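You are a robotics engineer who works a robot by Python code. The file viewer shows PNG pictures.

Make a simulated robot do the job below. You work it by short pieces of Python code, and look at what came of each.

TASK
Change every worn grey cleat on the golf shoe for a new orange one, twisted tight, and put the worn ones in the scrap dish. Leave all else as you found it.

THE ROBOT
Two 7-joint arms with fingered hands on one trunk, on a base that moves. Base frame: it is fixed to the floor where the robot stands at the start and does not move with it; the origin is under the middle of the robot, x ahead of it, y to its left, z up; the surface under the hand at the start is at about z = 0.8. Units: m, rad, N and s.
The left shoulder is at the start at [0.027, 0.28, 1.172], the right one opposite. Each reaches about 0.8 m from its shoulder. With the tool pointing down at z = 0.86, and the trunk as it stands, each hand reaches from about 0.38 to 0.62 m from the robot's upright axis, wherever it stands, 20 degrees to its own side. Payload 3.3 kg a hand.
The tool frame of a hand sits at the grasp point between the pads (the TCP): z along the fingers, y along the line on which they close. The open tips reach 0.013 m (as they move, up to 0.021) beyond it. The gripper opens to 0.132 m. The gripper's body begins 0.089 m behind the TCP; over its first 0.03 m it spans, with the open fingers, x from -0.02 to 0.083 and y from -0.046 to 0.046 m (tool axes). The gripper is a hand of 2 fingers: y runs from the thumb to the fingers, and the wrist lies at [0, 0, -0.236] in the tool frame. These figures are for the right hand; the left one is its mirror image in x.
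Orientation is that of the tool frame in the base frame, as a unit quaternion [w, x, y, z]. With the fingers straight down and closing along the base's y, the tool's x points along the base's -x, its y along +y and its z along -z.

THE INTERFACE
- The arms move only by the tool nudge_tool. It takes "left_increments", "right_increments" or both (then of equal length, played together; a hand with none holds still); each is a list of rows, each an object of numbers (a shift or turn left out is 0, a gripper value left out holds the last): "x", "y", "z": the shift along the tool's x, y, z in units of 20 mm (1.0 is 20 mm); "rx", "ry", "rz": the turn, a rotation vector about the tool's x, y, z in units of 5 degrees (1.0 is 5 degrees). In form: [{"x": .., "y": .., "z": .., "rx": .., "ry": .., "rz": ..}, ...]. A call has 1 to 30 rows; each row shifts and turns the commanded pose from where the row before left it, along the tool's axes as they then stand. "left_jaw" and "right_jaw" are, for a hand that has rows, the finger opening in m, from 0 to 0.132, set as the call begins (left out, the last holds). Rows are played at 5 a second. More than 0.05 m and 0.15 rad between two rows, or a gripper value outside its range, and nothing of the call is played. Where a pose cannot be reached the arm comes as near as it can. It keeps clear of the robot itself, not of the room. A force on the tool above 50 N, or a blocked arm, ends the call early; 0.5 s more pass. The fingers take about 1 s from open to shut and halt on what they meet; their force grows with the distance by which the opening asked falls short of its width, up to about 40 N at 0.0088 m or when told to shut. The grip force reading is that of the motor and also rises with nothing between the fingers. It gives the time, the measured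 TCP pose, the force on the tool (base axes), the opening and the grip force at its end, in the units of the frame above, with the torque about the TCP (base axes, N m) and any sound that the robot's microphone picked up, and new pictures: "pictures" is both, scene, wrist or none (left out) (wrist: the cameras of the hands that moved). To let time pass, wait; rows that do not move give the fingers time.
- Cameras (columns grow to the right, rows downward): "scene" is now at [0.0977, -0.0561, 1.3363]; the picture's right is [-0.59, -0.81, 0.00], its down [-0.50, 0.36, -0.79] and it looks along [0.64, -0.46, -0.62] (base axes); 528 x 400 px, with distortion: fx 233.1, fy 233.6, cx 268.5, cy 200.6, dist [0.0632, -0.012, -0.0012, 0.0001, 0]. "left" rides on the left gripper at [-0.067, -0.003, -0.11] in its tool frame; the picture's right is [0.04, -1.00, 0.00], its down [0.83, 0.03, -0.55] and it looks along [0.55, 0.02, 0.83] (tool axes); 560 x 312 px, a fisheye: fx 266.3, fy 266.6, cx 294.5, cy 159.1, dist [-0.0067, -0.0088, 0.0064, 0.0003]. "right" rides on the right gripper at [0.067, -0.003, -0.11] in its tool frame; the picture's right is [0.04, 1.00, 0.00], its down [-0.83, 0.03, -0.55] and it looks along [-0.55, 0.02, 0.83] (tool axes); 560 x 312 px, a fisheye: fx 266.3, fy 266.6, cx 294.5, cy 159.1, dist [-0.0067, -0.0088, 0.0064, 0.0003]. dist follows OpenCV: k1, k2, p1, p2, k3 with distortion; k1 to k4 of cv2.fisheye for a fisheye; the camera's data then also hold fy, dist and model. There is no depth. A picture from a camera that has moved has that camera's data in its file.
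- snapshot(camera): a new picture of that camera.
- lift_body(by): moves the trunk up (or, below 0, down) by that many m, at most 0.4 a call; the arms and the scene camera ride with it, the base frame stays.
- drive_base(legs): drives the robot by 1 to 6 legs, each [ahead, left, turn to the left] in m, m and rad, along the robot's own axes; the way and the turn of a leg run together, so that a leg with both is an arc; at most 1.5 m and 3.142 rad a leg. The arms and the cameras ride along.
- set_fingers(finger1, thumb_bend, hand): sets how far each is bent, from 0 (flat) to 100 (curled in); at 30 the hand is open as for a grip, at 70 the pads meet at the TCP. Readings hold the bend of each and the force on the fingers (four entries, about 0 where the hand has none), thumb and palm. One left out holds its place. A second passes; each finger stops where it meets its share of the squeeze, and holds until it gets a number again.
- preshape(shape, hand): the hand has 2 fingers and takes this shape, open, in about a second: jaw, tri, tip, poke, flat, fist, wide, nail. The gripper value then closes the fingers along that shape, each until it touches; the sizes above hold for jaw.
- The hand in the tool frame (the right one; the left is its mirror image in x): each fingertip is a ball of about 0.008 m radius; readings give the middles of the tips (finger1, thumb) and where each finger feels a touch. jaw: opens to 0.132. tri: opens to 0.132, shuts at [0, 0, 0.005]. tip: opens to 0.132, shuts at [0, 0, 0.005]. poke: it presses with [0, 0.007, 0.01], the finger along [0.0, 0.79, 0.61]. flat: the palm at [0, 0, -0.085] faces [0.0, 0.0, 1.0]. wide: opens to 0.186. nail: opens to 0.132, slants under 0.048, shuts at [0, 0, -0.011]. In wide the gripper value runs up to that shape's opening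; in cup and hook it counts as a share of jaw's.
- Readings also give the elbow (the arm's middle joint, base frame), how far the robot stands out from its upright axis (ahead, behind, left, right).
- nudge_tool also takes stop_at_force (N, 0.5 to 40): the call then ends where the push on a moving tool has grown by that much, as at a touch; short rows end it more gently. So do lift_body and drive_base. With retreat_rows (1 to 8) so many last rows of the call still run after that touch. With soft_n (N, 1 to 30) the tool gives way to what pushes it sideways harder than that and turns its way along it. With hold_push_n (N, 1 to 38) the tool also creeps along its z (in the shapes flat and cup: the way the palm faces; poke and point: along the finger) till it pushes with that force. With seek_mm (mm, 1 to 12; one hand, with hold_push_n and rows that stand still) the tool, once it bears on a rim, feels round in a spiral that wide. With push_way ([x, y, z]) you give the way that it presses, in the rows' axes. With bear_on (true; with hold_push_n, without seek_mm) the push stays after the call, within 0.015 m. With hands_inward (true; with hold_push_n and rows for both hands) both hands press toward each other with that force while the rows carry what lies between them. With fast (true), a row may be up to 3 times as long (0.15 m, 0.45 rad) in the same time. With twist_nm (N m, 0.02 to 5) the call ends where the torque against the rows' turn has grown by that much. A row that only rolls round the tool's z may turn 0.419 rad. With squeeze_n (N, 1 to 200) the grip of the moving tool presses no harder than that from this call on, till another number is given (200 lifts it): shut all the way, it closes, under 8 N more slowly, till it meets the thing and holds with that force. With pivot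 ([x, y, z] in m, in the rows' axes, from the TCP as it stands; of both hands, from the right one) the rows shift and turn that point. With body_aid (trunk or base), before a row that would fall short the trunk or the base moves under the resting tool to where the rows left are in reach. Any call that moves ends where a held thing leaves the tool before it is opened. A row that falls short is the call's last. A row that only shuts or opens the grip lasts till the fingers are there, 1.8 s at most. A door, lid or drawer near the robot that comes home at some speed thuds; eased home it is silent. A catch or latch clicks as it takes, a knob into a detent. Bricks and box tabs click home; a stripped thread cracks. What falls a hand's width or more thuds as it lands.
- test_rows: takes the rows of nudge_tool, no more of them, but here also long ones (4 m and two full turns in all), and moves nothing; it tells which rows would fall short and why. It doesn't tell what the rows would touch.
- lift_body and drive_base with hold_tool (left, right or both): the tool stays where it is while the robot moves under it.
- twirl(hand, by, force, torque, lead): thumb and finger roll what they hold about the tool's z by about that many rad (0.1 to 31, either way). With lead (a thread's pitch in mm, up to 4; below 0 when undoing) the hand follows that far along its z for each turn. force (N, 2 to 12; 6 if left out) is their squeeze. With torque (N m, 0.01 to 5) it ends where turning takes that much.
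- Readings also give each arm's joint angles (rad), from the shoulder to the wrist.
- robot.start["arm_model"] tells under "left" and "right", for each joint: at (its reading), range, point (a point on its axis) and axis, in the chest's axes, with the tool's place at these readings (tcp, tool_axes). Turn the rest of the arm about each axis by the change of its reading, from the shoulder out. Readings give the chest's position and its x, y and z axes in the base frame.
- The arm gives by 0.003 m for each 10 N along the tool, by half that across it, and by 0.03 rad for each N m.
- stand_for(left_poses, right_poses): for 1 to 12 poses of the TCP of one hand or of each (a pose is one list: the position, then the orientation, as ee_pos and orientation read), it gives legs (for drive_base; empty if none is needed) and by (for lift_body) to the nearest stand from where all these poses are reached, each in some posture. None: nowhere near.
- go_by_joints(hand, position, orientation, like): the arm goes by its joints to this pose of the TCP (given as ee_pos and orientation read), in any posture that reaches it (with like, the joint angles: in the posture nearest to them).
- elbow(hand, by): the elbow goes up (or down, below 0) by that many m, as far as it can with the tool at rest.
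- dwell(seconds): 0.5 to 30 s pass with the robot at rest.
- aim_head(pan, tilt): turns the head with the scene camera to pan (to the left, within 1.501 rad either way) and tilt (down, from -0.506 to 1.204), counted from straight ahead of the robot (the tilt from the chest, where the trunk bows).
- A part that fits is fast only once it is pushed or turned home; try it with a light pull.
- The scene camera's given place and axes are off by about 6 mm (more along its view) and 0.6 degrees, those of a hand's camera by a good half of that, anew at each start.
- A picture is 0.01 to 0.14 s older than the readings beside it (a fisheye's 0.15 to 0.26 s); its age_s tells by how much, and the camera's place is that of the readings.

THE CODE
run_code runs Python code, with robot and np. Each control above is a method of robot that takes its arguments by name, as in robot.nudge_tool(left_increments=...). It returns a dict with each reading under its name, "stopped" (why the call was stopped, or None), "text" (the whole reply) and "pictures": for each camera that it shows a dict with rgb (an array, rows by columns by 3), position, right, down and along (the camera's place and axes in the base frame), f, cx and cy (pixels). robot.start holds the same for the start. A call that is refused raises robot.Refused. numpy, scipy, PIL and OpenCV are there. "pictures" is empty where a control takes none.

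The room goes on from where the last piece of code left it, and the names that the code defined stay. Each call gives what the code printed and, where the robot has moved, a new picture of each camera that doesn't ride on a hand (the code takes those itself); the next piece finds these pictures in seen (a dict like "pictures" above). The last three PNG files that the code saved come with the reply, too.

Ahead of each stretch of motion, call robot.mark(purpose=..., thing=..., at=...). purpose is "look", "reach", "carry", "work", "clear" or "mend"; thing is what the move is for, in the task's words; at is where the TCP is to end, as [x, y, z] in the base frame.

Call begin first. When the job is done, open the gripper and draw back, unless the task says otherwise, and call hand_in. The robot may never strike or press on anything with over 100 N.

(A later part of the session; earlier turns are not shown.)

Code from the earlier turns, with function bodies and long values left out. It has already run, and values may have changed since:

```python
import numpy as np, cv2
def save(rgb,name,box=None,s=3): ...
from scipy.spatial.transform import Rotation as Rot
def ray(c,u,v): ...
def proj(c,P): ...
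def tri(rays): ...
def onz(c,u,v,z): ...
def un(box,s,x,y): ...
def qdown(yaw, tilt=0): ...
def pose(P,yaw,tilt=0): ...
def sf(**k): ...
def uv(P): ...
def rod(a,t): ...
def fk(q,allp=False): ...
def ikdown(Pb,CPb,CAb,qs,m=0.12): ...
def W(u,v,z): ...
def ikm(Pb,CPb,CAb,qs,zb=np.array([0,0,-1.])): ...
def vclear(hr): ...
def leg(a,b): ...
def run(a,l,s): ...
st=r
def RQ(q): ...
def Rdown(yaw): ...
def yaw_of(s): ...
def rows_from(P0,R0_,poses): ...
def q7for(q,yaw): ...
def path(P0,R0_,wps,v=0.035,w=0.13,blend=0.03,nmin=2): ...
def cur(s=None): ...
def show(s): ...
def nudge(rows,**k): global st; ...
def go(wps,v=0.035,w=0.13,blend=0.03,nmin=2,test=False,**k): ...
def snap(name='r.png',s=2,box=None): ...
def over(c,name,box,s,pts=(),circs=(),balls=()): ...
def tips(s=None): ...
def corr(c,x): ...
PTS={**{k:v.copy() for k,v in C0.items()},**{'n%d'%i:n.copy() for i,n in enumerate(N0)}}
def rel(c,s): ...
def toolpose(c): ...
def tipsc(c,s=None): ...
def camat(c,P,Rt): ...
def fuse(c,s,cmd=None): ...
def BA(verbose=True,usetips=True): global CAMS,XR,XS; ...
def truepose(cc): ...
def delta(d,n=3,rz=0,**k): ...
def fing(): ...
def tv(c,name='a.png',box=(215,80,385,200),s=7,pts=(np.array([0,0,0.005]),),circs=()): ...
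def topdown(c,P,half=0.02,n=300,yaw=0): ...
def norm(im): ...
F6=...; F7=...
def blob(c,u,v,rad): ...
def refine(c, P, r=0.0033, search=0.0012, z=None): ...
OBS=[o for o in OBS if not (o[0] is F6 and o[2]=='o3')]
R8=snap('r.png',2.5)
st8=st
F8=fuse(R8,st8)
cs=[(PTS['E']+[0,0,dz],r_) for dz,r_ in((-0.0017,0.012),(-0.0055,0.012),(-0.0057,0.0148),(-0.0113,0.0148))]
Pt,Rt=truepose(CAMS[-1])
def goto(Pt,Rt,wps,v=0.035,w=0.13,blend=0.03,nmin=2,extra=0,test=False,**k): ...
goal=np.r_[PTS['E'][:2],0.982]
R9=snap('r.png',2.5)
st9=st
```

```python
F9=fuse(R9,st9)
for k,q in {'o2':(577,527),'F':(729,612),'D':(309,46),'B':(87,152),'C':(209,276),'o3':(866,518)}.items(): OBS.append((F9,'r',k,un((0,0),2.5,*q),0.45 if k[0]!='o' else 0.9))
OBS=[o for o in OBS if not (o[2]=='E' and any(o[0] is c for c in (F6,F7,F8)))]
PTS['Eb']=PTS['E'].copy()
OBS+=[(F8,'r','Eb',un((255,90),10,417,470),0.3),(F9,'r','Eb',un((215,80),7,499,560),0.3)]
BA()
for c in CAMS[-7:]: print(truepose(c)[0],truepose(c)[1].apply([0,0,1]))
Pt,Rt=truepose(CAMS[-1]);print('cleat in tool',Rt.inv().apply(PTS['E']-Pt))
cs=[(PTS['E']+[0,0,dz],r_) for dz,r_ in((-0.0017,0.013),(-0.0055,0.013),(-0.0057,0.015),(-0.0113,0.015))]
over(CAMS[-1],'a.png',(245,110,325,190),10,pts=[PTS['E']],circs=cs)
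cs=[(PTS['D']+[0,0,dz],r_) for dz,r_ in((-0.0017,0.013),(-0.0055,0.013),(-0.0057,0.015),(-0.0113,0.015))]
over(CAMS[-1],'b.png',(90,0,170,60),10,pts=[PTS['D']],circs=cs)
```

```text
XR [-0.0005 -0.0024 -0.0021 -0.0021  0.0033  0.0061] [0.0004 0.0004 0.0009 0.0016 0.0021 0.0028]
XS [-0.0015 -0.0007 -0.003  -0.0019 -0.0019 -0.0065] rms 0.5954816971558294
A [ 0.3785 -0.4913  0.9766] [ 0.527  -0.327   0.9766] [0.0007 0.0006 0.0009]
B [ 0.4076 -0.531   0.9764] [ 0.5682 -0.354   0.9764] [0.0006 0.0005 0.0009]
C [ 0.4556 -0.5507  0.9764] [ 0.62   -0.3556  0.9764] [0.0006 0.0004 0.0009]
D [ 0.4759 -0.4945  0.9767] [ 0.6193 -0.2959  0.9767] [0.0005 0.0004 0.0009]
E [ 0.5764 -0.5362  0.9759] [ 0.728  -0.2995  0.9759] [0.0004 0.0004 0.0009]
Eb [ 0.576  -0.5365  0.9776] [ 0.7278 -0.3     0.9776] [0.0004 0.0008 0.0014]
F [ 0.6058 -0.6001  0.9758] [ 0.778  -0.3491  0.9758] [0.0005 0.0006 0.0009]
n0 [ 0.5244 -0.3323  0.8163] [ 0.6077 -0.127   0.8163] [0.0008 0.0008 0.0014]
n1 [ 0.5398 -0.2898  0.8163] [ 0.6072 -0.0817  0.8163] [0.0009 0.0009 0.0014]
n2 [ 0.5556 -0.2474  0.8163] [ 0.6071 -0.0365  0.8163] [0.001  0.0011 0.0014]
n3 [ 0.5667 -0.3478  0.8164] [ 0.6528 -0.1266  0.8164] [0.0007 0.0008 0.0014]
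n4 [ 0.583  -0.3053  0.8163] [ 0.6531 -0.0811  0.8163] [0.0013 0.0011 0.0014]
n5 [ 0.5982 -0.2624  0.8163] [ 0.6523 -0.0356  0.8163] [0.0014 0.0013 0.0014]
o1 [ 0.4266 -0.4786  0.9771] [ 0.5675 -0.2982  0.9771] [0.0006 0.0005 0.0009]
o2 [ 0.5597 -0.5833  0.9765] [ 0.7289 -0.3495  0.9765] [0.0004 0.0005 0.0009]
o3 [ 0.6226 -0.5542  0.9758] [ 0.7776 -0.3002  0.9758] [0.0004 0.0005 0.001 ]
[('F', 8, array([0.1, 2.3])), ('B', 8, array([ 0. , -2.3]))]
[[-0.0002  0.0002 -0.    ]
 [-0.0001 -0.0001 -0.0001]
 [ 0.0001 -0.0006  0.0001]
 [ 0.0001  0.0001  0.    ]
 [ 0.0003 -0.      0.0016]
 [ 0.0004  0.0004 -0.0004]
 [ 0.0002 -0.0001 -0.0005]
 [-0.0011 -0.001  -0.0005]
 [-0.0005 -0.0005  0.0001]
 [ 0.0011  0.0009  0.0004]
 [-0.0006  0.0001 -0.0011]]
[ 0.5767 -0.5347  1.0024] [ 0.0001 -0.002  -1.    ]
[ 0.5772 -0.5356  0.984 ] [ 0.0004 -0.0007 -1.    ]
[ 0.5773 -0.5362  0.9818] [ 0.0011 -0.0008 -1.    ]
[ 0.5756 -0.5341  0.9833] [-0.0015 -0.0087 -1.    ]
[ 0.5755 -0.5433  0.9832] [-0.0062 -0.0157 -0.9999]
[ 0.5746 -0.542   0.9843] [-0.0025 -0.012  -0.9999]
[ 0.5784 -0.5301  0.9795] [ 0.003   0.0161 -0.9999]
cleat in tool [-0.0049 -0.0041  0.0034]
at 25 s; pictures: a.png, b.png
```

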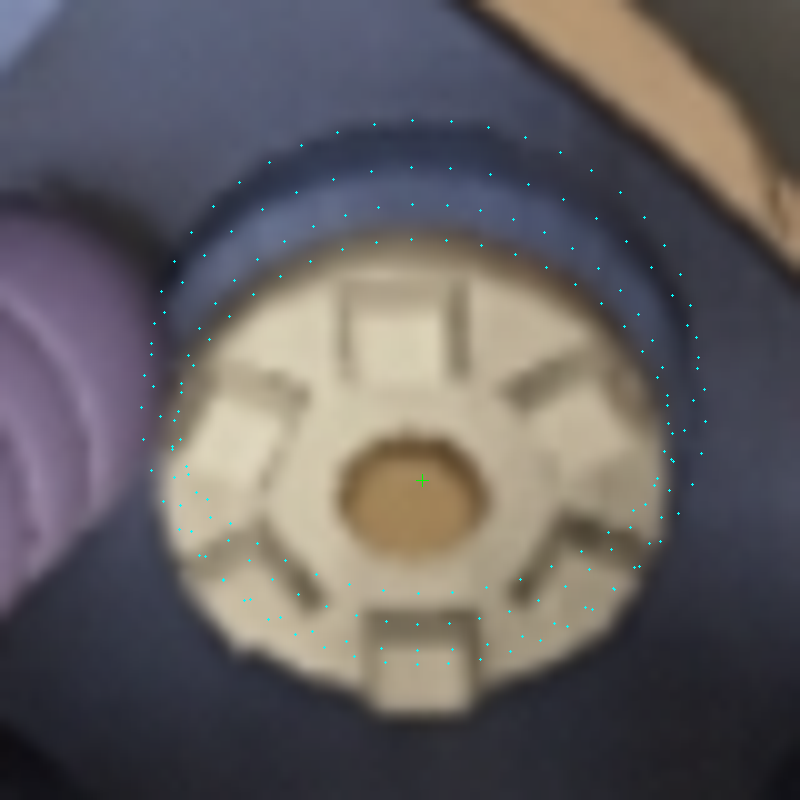

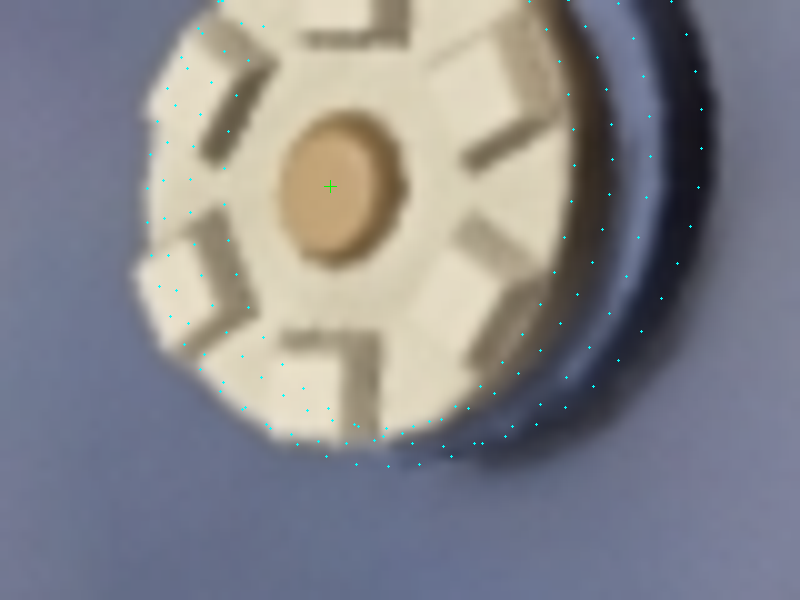

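```python
CMD=[Pt.copy(),Rot.concatenate([Rt,cur()[1]]).mean()]
def integ(P,Rc,rows):
    P=np.array(P,float)
    for r_ in rows:
        P=P+Rc.apply([r_.get(k,0)*0.02 for k in 'xyz']);Rc=Rc*Rot.from_rotvec([r_.get(k,0)*np.radians(5) for k in ('rx','ry','rz')])
    return [P,Rc]
def nudge(rows,**k):
    global st,CMD
    st=robot.nudge_tool(right_increments=rows,**k);show(st)
    CMD=integ(*CMD,rows);P,Rc=cur()
    print('   cmd',CMD[0],'meas-cmd',P-CMD[0],'rot',(Rc*CMD[1].inv()).as_rotvec())
    return st
def go(wps,**k): return goto(CMD[0],CMD[1],wps,**k)
goal=np.array([0.5762,-0.5363,0.982])
go([(goal,Rdown(-1.2))],nmin=2,extra=1)
R10=snap('r.png',2.5);tv(R10,'b.png')
robot.mark(purpose='work',thing='worn grey cleat',at=[float(x) for x in goal])
nudge([{},{},{}],right_jaw=0.0,squeeze_n=12);fing()
R11=snap('r.png',2.5);tv(R11)
```

```text
t 25.5 stop None pos [0.575, -0.5369, 0.9828] yaw -1.201 zax [-0.0028 -0.0005 -1.    ] F [0.6, -0.2, 0.5] M [0.01, 0.01, -0.02] open 0.0332 grip 0.1 q [2.135, 0.63, 1.833, 1.616, 0.937, 0.407, 1.234]
    right joints allow a turn about the tool's z of : [2.269, -4.363]
   cmd [ 0.5762 -0.5363  0.982 ] meas-cmd [-0.0012 -0.0006  0.0008] rot [-0.0005  0.0028 -0.001 ]
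t 27.1 stop None pos [0.5754, -0.5368, 0.9826] yaw -1.204 zax [-0.0028 -0.0005 -1.    ] F [1.4, 1.1, 0.9] M [0.03, -0.01, -0.05] open 0.0242 grip 12.1 q [2.135, 0.632, 1.833, 1.616, 0.939, 0.408, 1.236]
    left_mean force : [0.08, 0.01, 0.05]
    right_mean force : [0.58, 0.21, 0.29]
    right_touch : [[0.0012, 0.0143, 0.0068], [-0.0009, -0.0135, 0.0043]]
    right joints allow a turn about the tool's z of : [2.269, -4.363]
   cmd [ 0.5762 -0.5363  0.982 ] meas-cmd [-0.0008 -0.0005  0.0006] rot [-0.0005  0.0028 -0.0038]
{'bend': [64.0, 63.0], 'finger forces': [10.6, 0.2, 0.1, 0.0, 9.0, 0.0], 'fingertips': [[-0.0002, 0.0189, 0.0048], [0.0005, -0.0184, 0.0035]], 'touch': [[0.0012, 0.0143, 0.0068], [-0.0009, -0.0135, 0.0043]]}
at 27 s; pictures: scene, b.png, r.png, a.png
```

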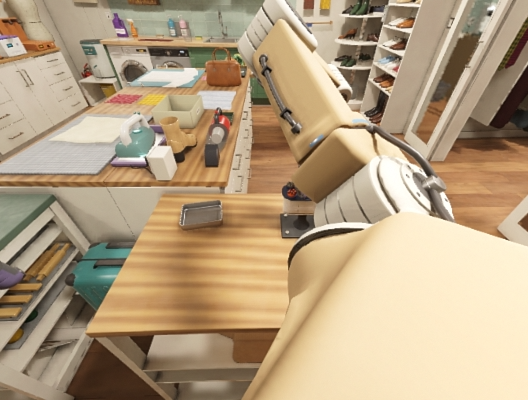

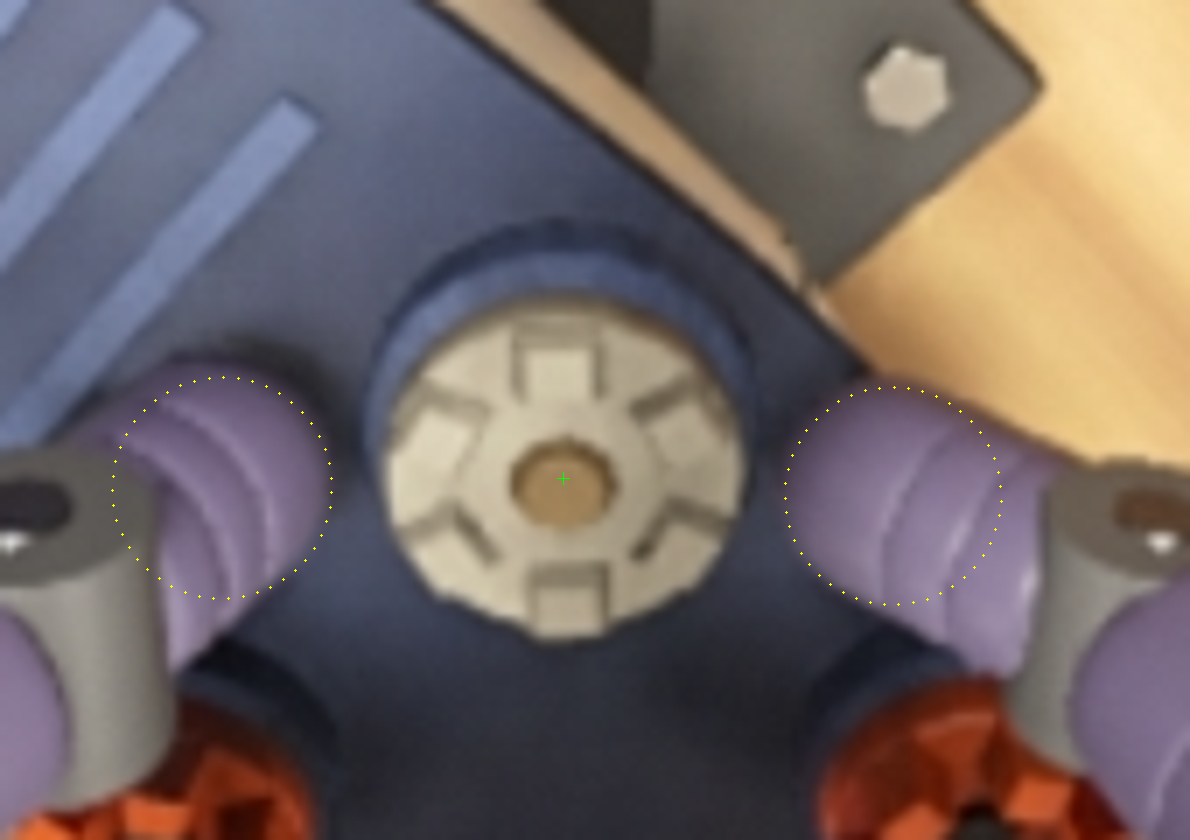

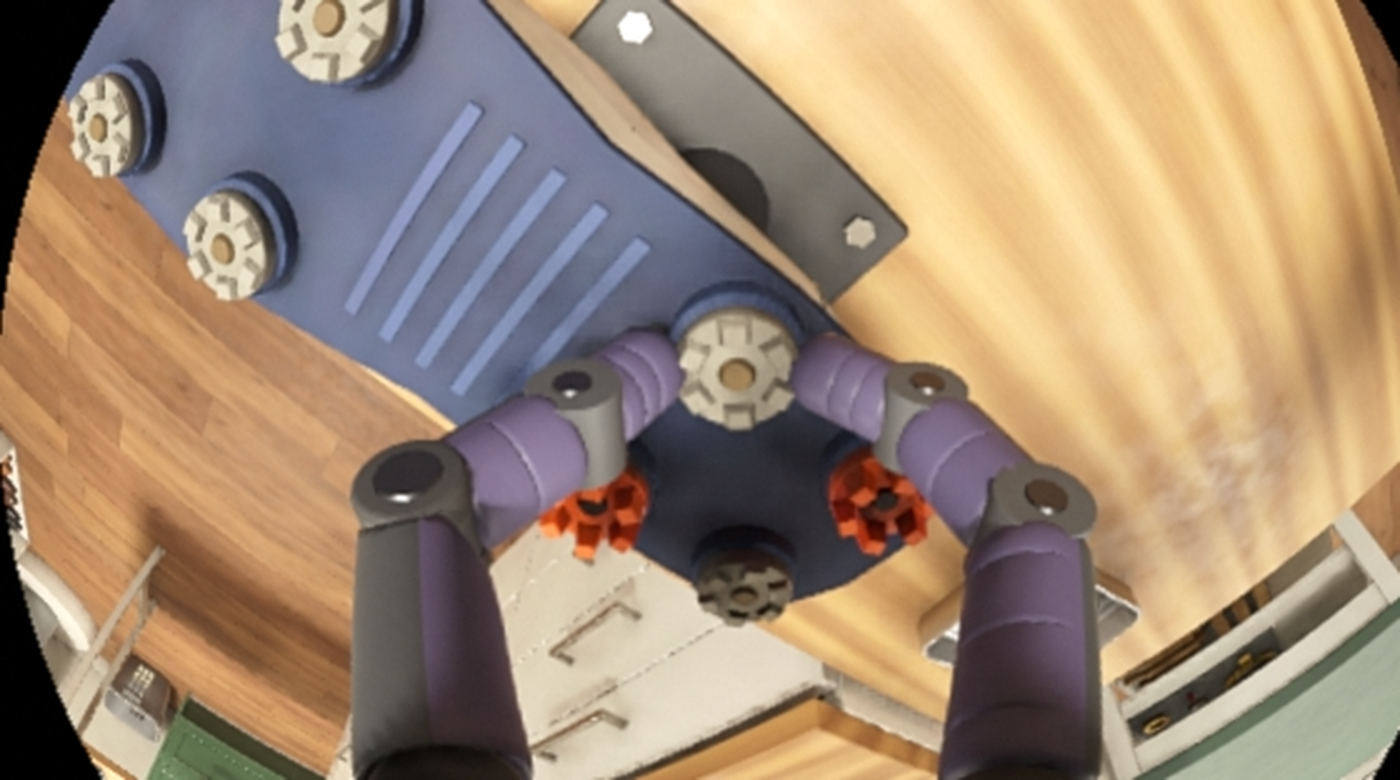

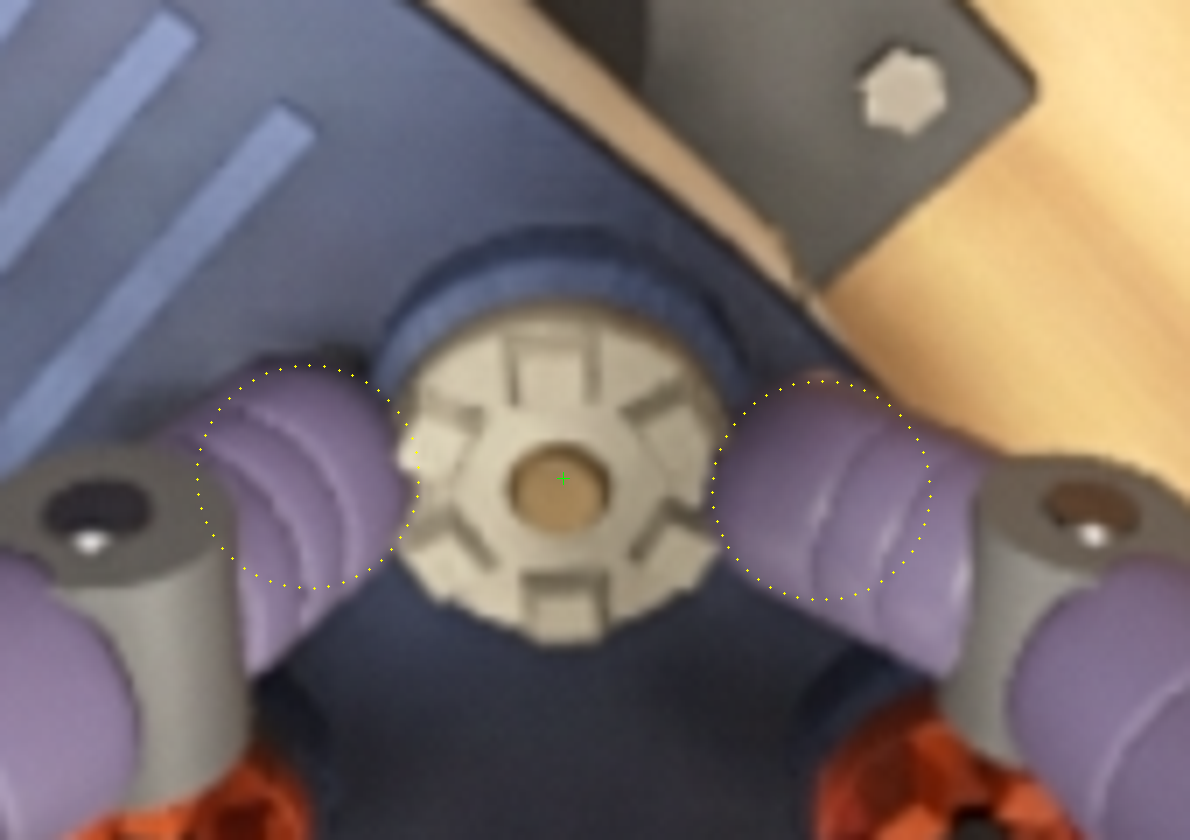

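```python
nudge([{'rz':-1.5,'z':-0.008}]*4,twist_nm=0.25);fing()
R12=snap('r.png',2.5);tv(R12)
```

```text
t 28.3 stop None pos [0.5755, -0.5364, 0.9828] yaw -0.679 zax [-0.0007 -0.0019 -1.    ] F [1.5, -1.2, 0.2] M [-0.03, 0.02, 0.02] open 0.0231 grip 12.3 q [2.054, 0.621, 1.782, 1.599, 1.059, 0.36, 0.759]
    right_touch : [[0.0009, 0.0125, 0.0048], [-0.0007, -0.0128, 0.0039]]
    right joints allow a turn about the tool's z of : [2.793, -3.84]
   cmd [ 0.5762 -0.5363  0.9826] meas-cmd [-0.0007 -0.0001  0.0002] rot [-0.0019  0.0007 -0.0025]
{'bend': [64.0, 63.0], 'finger forces': [10.4, 0.0, 0.0, 0.1, 10.3, 0.0], 'fingertips': [[-0.0002, 0.0177, 0.0054], [0.0001, -0.0181, 0.0041]], 'touch': [[0.0009, 0.0125, 0.0048], [-0.0007, -0.0128, 0.0039]]}
at 28 s; pictures: scene, r.png, a.png
```

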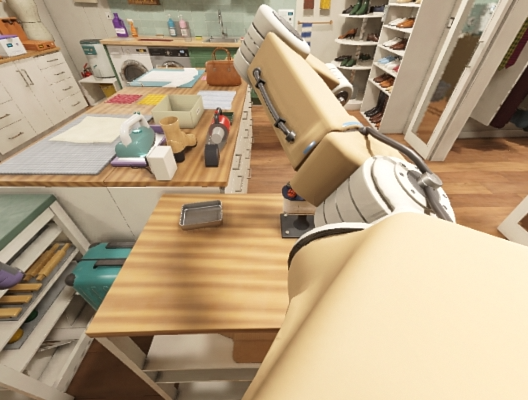

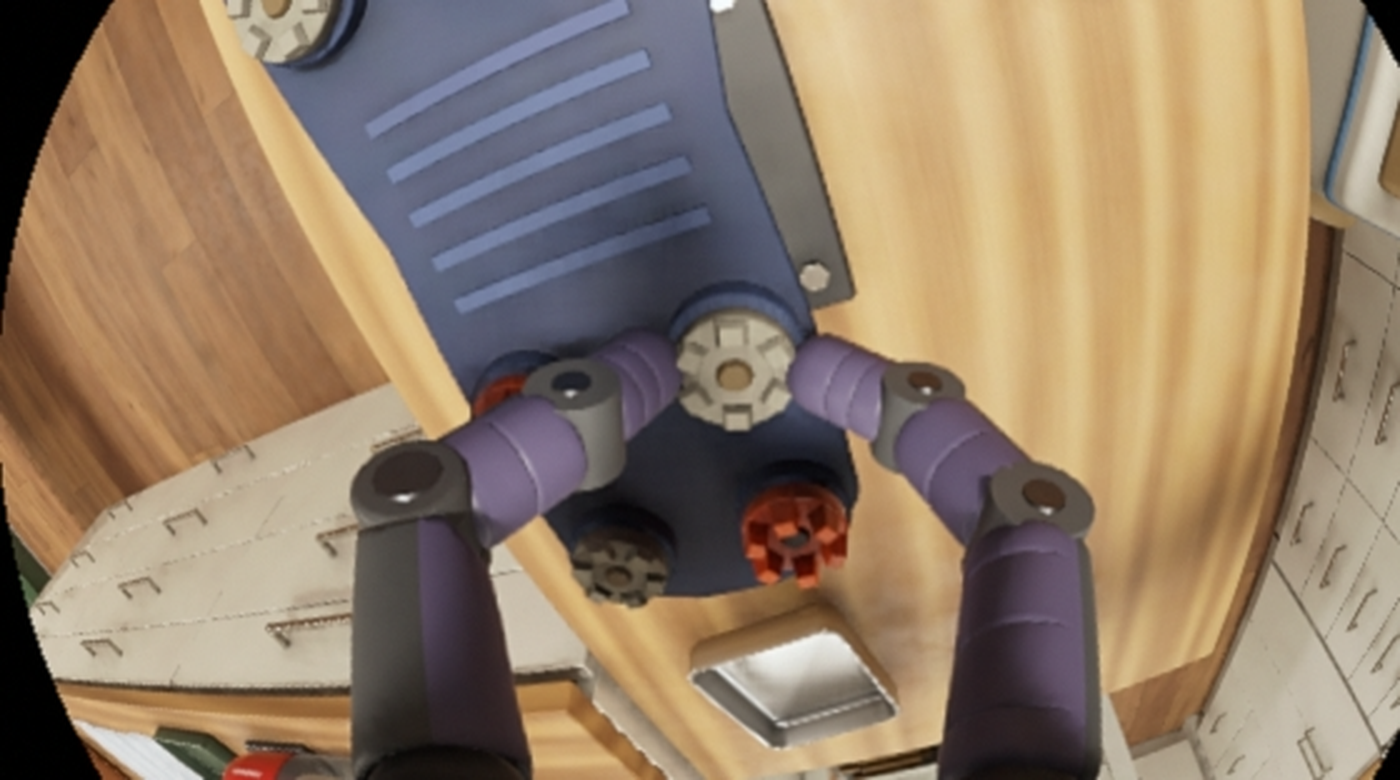

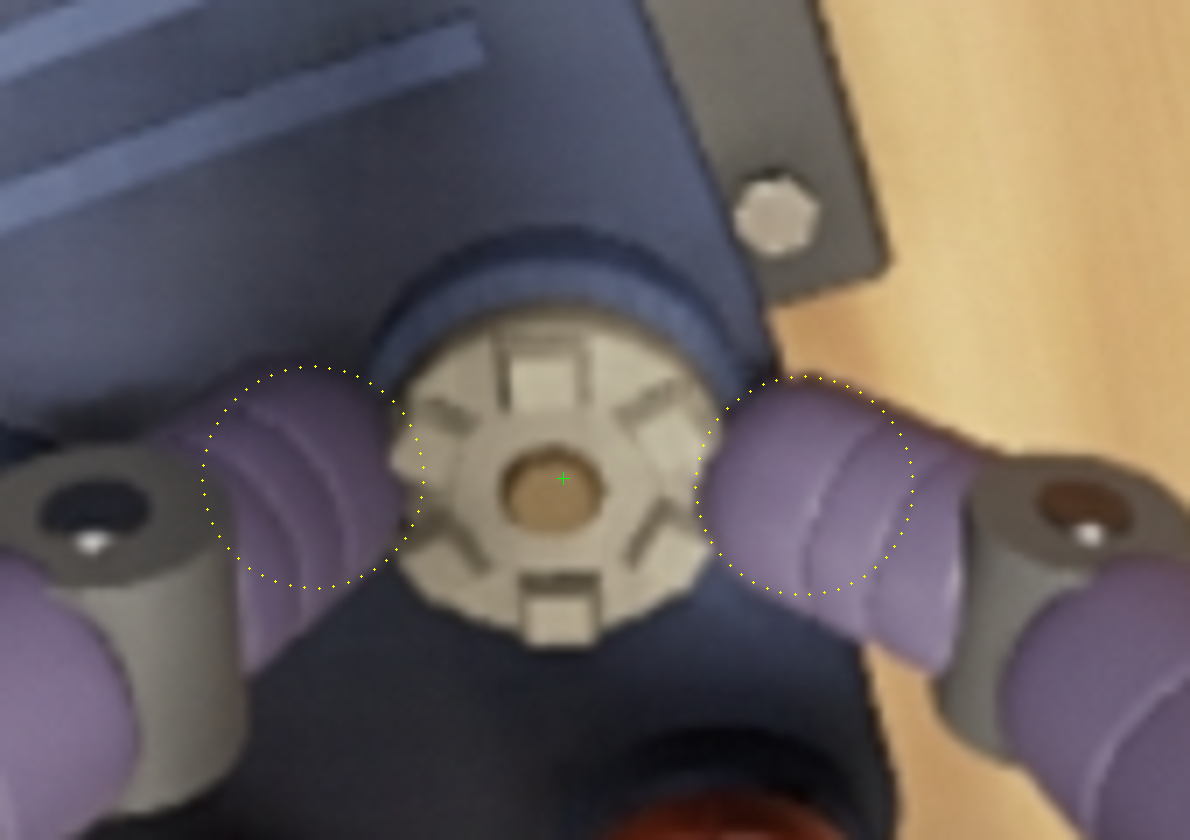

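```python
nudge([{'z':-0.12}]*5,stop_at_force=4);fing()
R13=snap('r.png',2.5);tv(R13)
```

```text
t 29.2 stop stopped in row 2 (right hand): the force on the tool changed by as much as was asked; the commanded pose now lies on the row's line, as far along as the tool got pos [0.5761, -0.537, 0.9815] yaw -0.681 zax [-0.0026 -0.0012 -1.    ] F [-0.2, -0.6, 0.4] M [0.02, -0.01, 0.01] open 0.0227 grip 11.8 q [2.054, 0.618, 1.782, 1.6, 1.059, 0.361, 0.764]
    right_touch : [[0.0004, 0.0132, 0.0051], [-0.0015, -0.0137, 0.0038]]
    right joints allow a turn about the tool's z of : [2.793, -3.84]
    stopped in row 2 (right hand) : the force on the tool changed by as much as was asked; the commanded pose now lies on the row's line, as far along as the tool got
   cmd [ 0.5762 -0.5363  0.9946] meas-cmd [-0.0001 -0.0007 -0.0131] rot [-0.0012  0.0025 -0.0044]
{'bend': [64.0, 63.0], 'finger forces': [9.7, 0.0, 0.0, 0.1, 9.9, 0.0], 'fingertips': [[-0.0002, 0.0177, 0.0054], [0.0001, -0.0181, 0.0041]], 'touch': [[0.0004, 0.0132, 0.0051], [-0.0015, -0.0137, 0.0038]]}
at 29 s; pictures: scene, r.png, a.png
```

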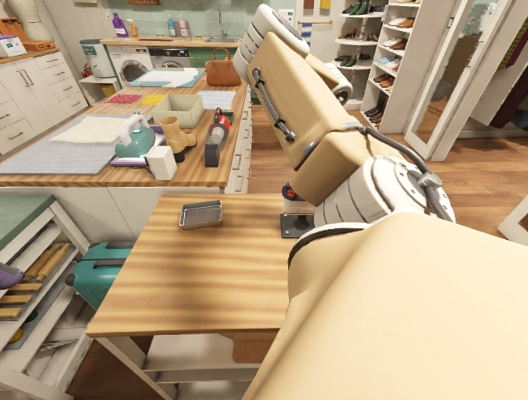

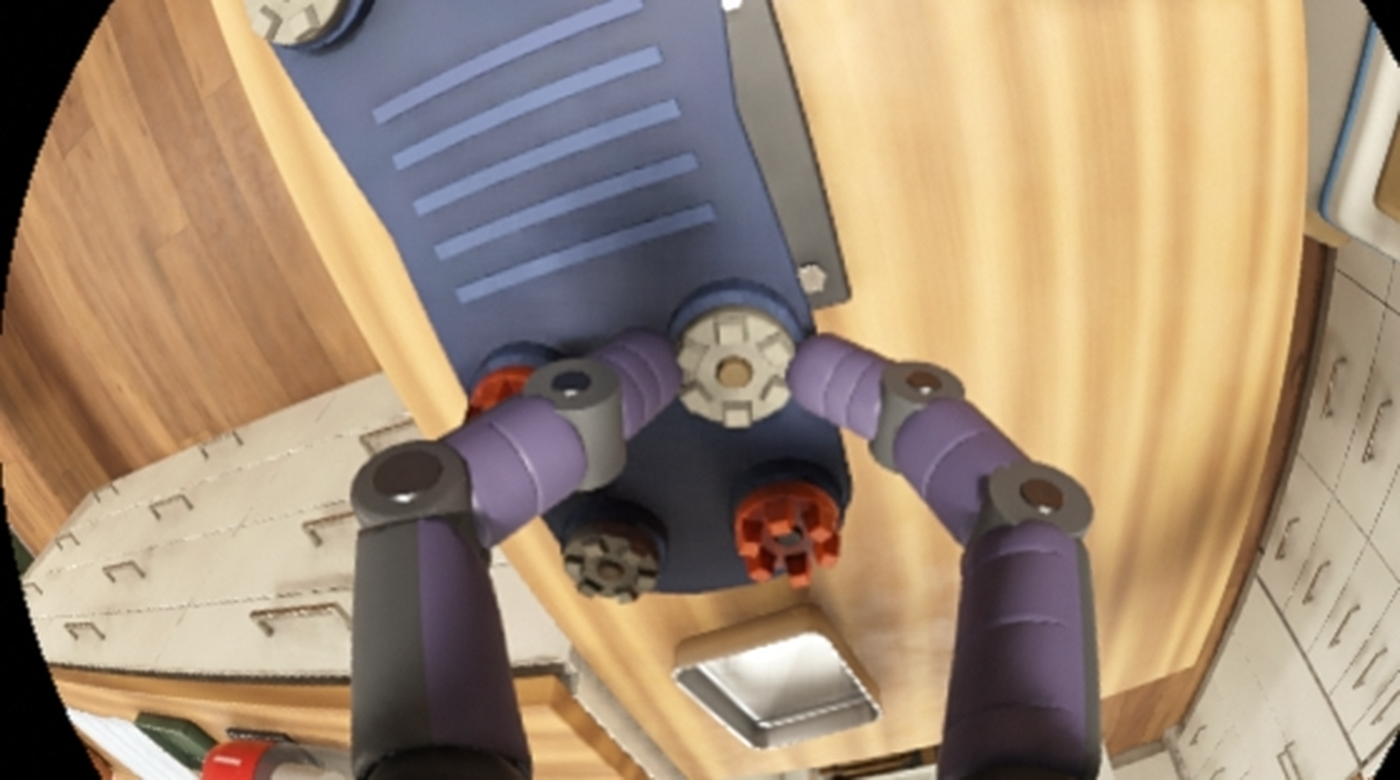

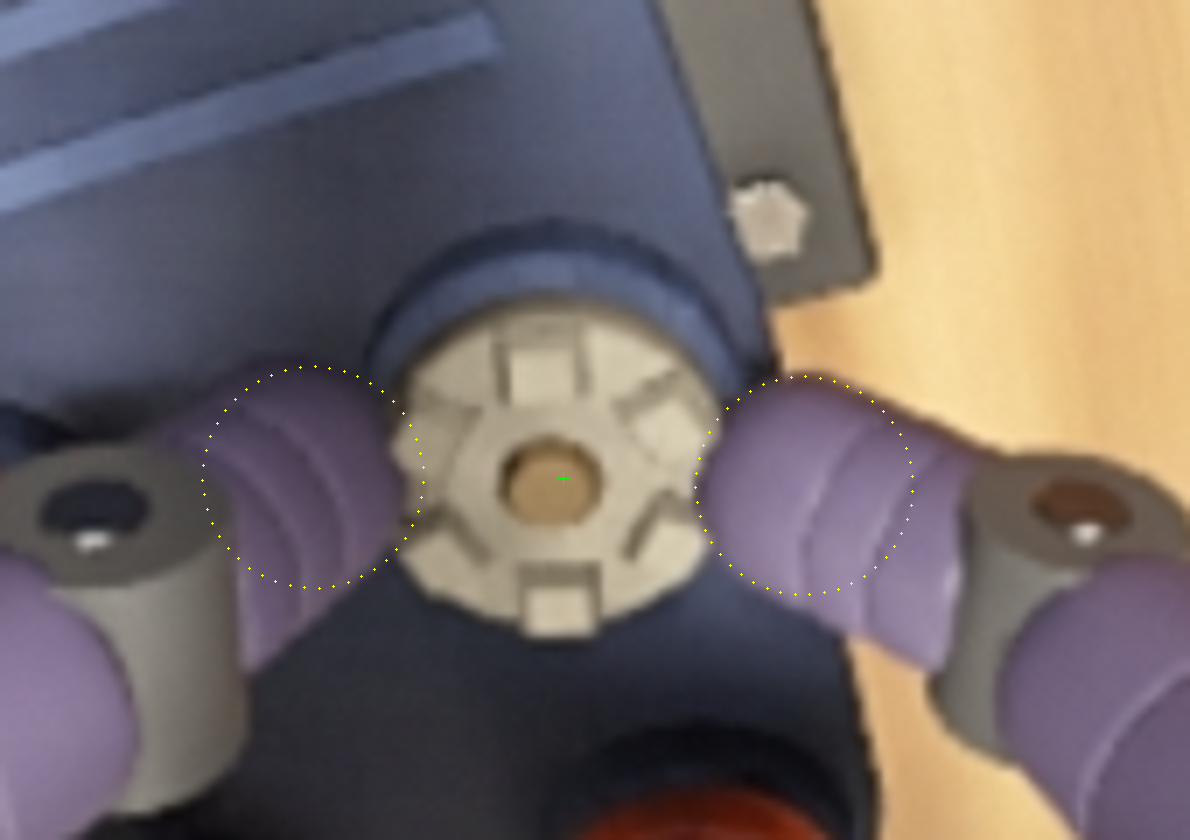

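```python
CMD[0][2]=0.9826
nudge([{'rz':-2,'z':-0.0015/0.02/7}]*7+[{},{}],twist_nm=0.25);fing()
R14=snap('r.png',2.5);tv(R14);st14=st
```

```text
t 31.5 stop None pos [0.5759, -0.5364, 0.9835] yaw 0.551 zax [-0.0008 -0.0044 -1.    ] F [0.1, -0.4, -1.2] M [-0.02, -0.07, -0.03] open 0.0225 grip 11.6 q [1.92, 0.604, 1.689, 1.562, 1.251, 0.272, -0.389]
    left_mean force : [-0.22, 0.12, 0.09]
    right_mean force : [0.0, 0.45, -1.24]
    right_touch : [[0.0006, 0.0131, 0.0043], [-0.0016, -0.013, 0.0043]]
    right joints allow a turn about the tool's z of : [4.014, -2.618]
   cmd [ 0.5762 -0.5363  0.9841] meas-cmd [-0.0003 -0.0001 -0.0006] rot [-0.0044  0.0008  0.0058]
{'bend': [64.0, 63.0], 'finger forces': [9.3, 0.1, 0.0, 0.0, 9.5, 0.1], 'fingertips': [[-0.0002, 0.0177, 0.0054], [0.0001, -0.0181, 0.0041]], 'touch': [[0.0006, 0.0131, 0.0043], [-0.0016, -0.013, 0.0043]]}
at 32 s; pictures: scene, r.png, a.png
```

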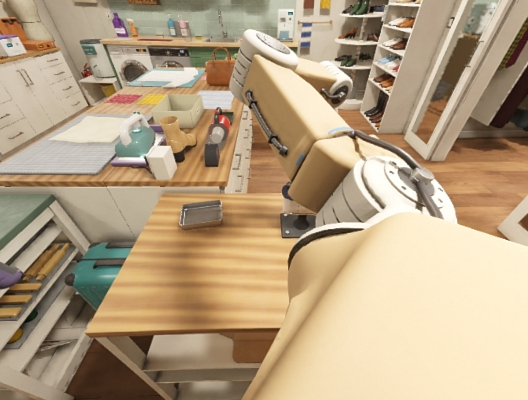

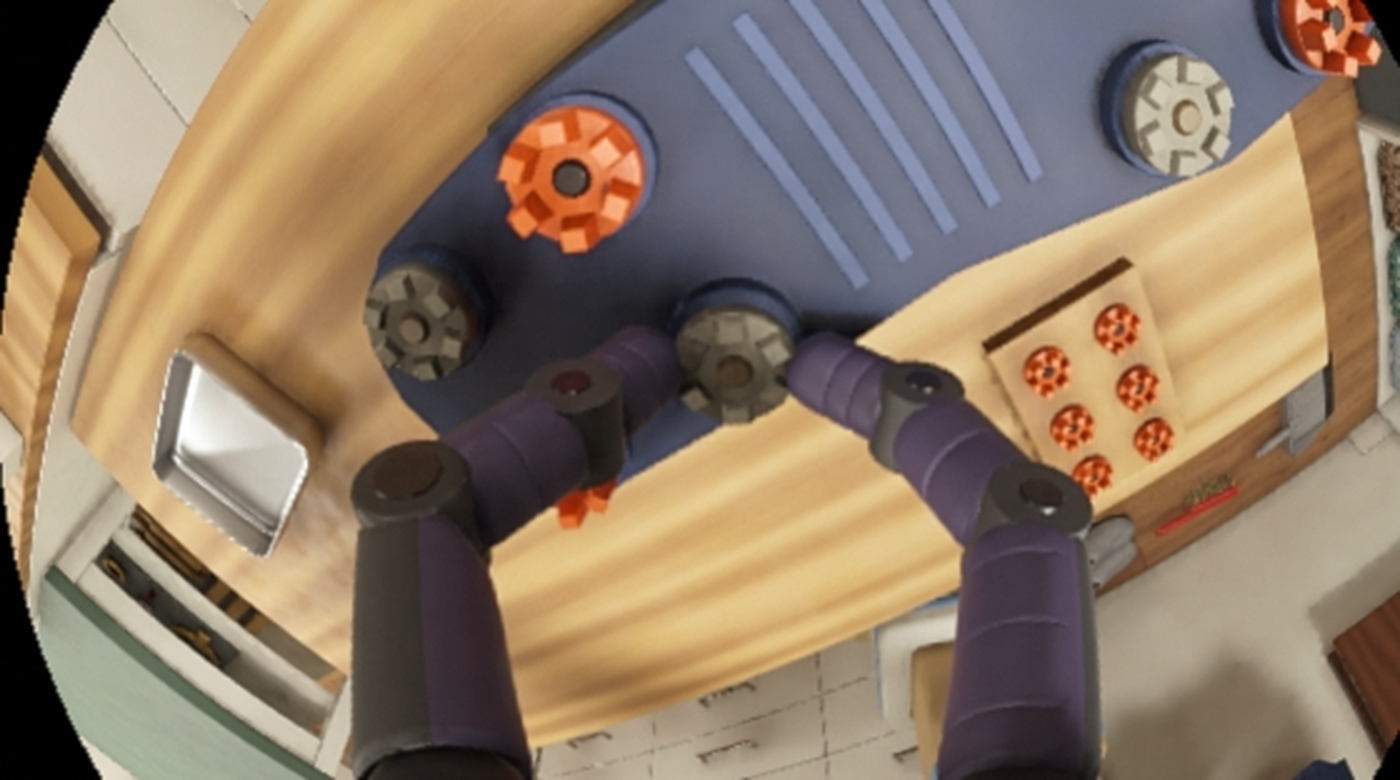

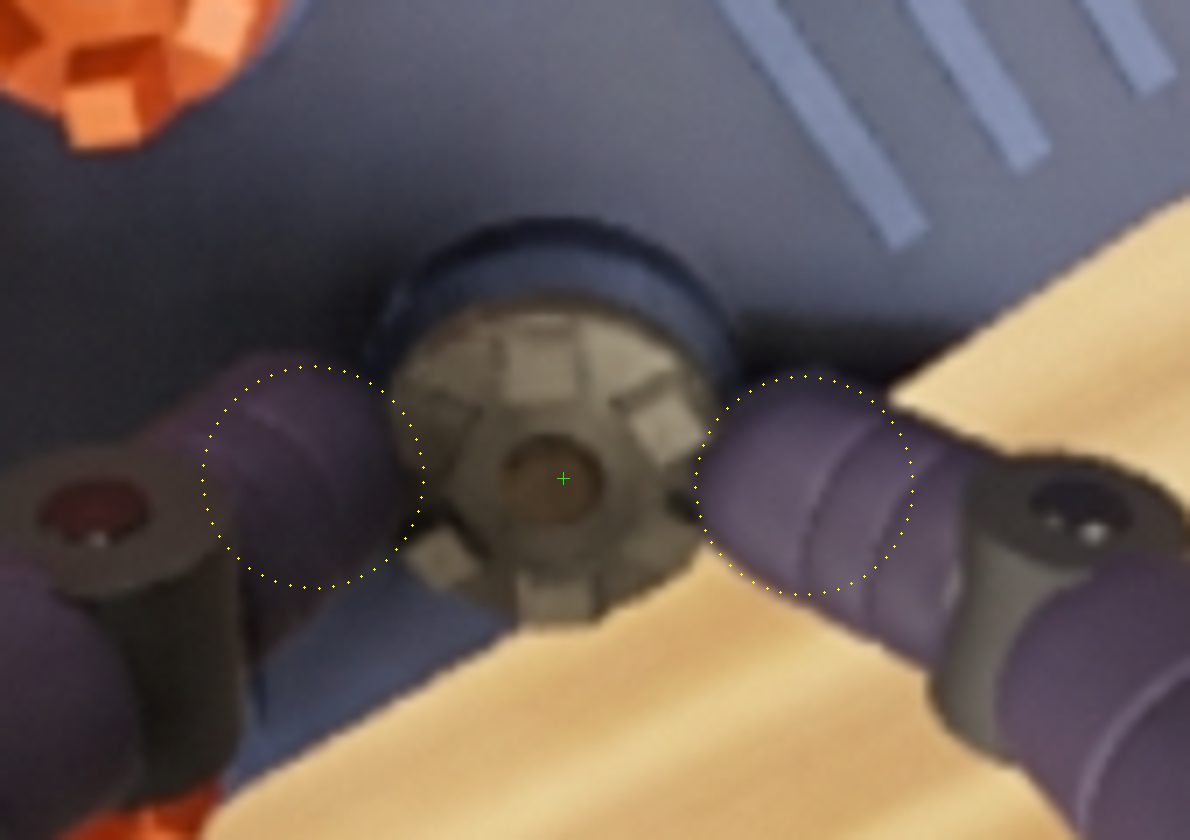

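```python
nudge([{'rz':-1,'z':-0.05},{'rz':-2,'z':-0.025}]+[{'rz':-2}]*4+[{},{}],twist_nm=0.15);fing()
R15=snap('r.png',2.5);tv(R15);st15=st
```

```text
t 33.2 stop None pos [0.5759, -0.537, 0.9853] yaw 1.510 zax [-0.0002 -0.0057 -1.    ] F [-1.0, -1.2, -1.4] M [0.01, -0.01, -0.01] open 0.0214 grip 12.0 q [1.941, 0.607, 1.695, 1.569, 1.236, 0.284, -1.361]
    left_mean force : [0.17, 0.12, 0.15]
    right_mean force : [0.01, -1.6, -1.31]
    right_touch : [[0.0005, 0.0123, 0.0069], [-0.0011, -0.0131, 0.0059]]
    right joints allow a turn about the tool's z of : [5.061, -1.745]
   cmd [ 0.5762 -0.5363  0.9856] meas-cmd [-0.0003 -0.0007 -0.0003] rot [-0.0057  0.0002  0.0047]
{'bend': [65.0, 63.0], 'finger forces': [8.7, 0.0, 0.0, 0.0, 9.2, 0.0], 'fingertips': [[-0.0007, 0.0169, 0.0058], [0.0001, -0.0181, 0.0041]], 'touch': [[0.0005, 0.0123, 0.0069], [-0.0011, -0.0131, 0.0059]]}
at 33 s; pictures: scene, r.png, a.png
```

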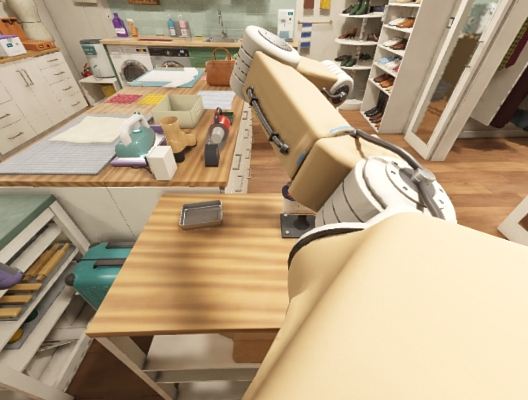

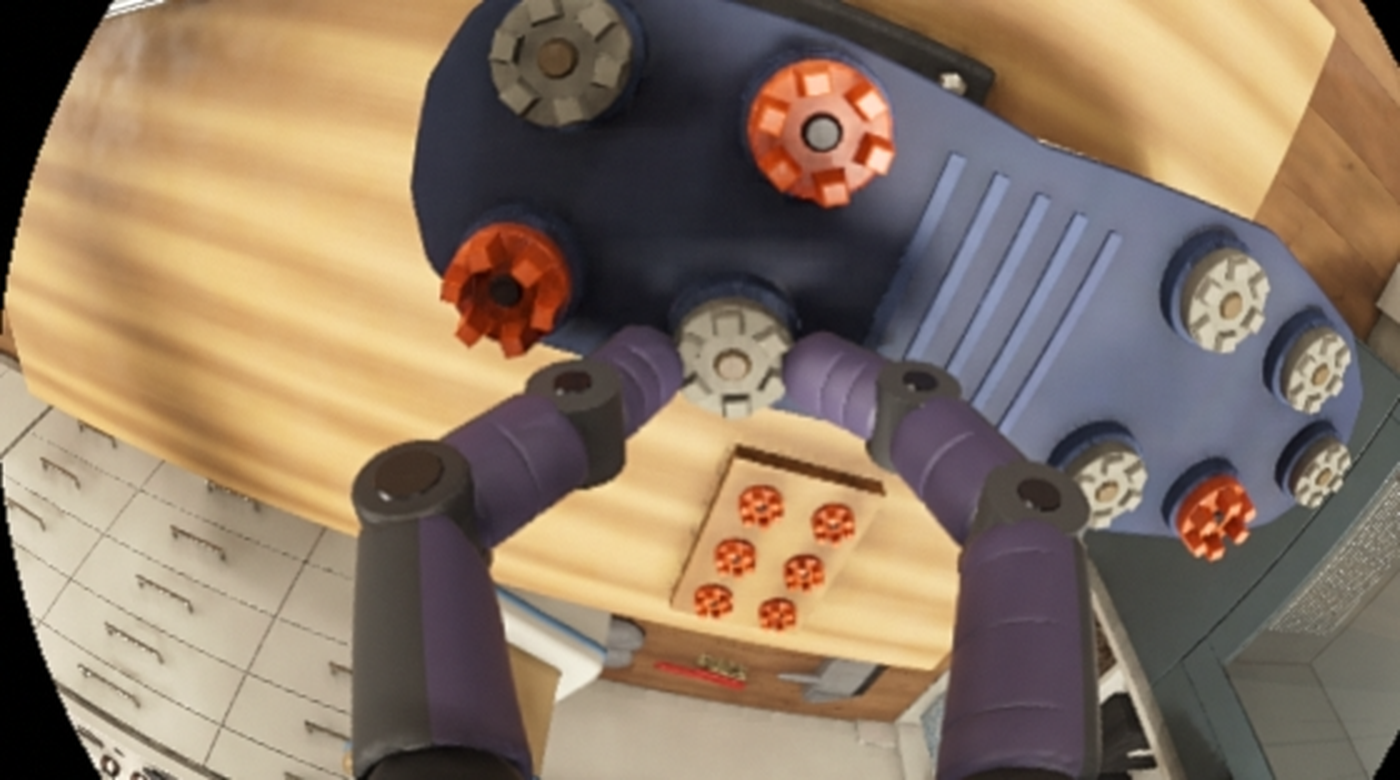

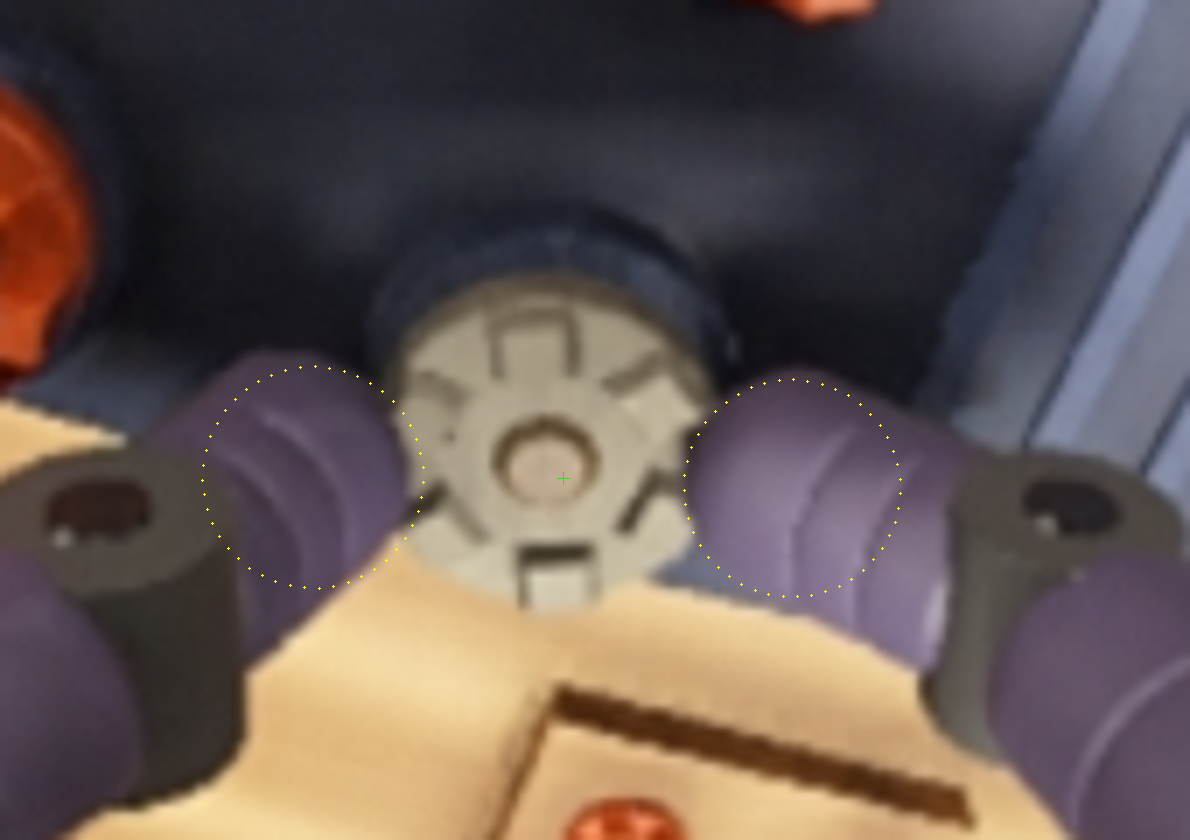

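```python
nudge([{'rz':-1,'z':0.05},{'rz':-2,'z':0.05},{'rz':-2,'z':0.05}]+[{'rz':-2}]*6+[{},{}],twist_nm=0.15);fing()
R16=snap('r.png',2.5);tv(R16);st16=st
```

```text
t 35.5 stop None pos [0.5769, -0.5367, 0.9854] yaw 2.995 zax [ 0.0037 -0.0043 -1.    ] F [0.6, -2.1, 4.8] M [0.04, 0.01, -0.02] open 0.0218 grip 12.2 q [1.934, 0.611, 1.698, 1.562, 1.237, 0.279, -2.84]
    left_mean force : [0.07, 0.07, 0.01]
    right_mean force : [0.93, -1.46, 5.05]
    right_touch : [[0.0007, 0.0132, 0.0055], [-0.0014, -0.0126, 0.0061]]
    right joints allow a turn about the tool's z of : [6.283, -0.175]
   cmd [ 0.5762 -0.5363  0.9826] meas-cmd [ 0.0007 -0.0004  0.0028] rot [-0.0043 -0.0037  0.0066]
{'bend': [64.0, 63.0], 'finger forces': [12.5, 0.1, 0.1, 0.1, 11.5, 0.0], 'fingertips': [[-0.0005, 0.0177, 0.0055], [0.0002, -0.0173, 0.0038]], 'touch': [[0.0007, 0.0132, 0.0055], [-0.0014, -0.0126, 0.0061]]}
at 36 s; pictures: scene, r.png, a.png
```

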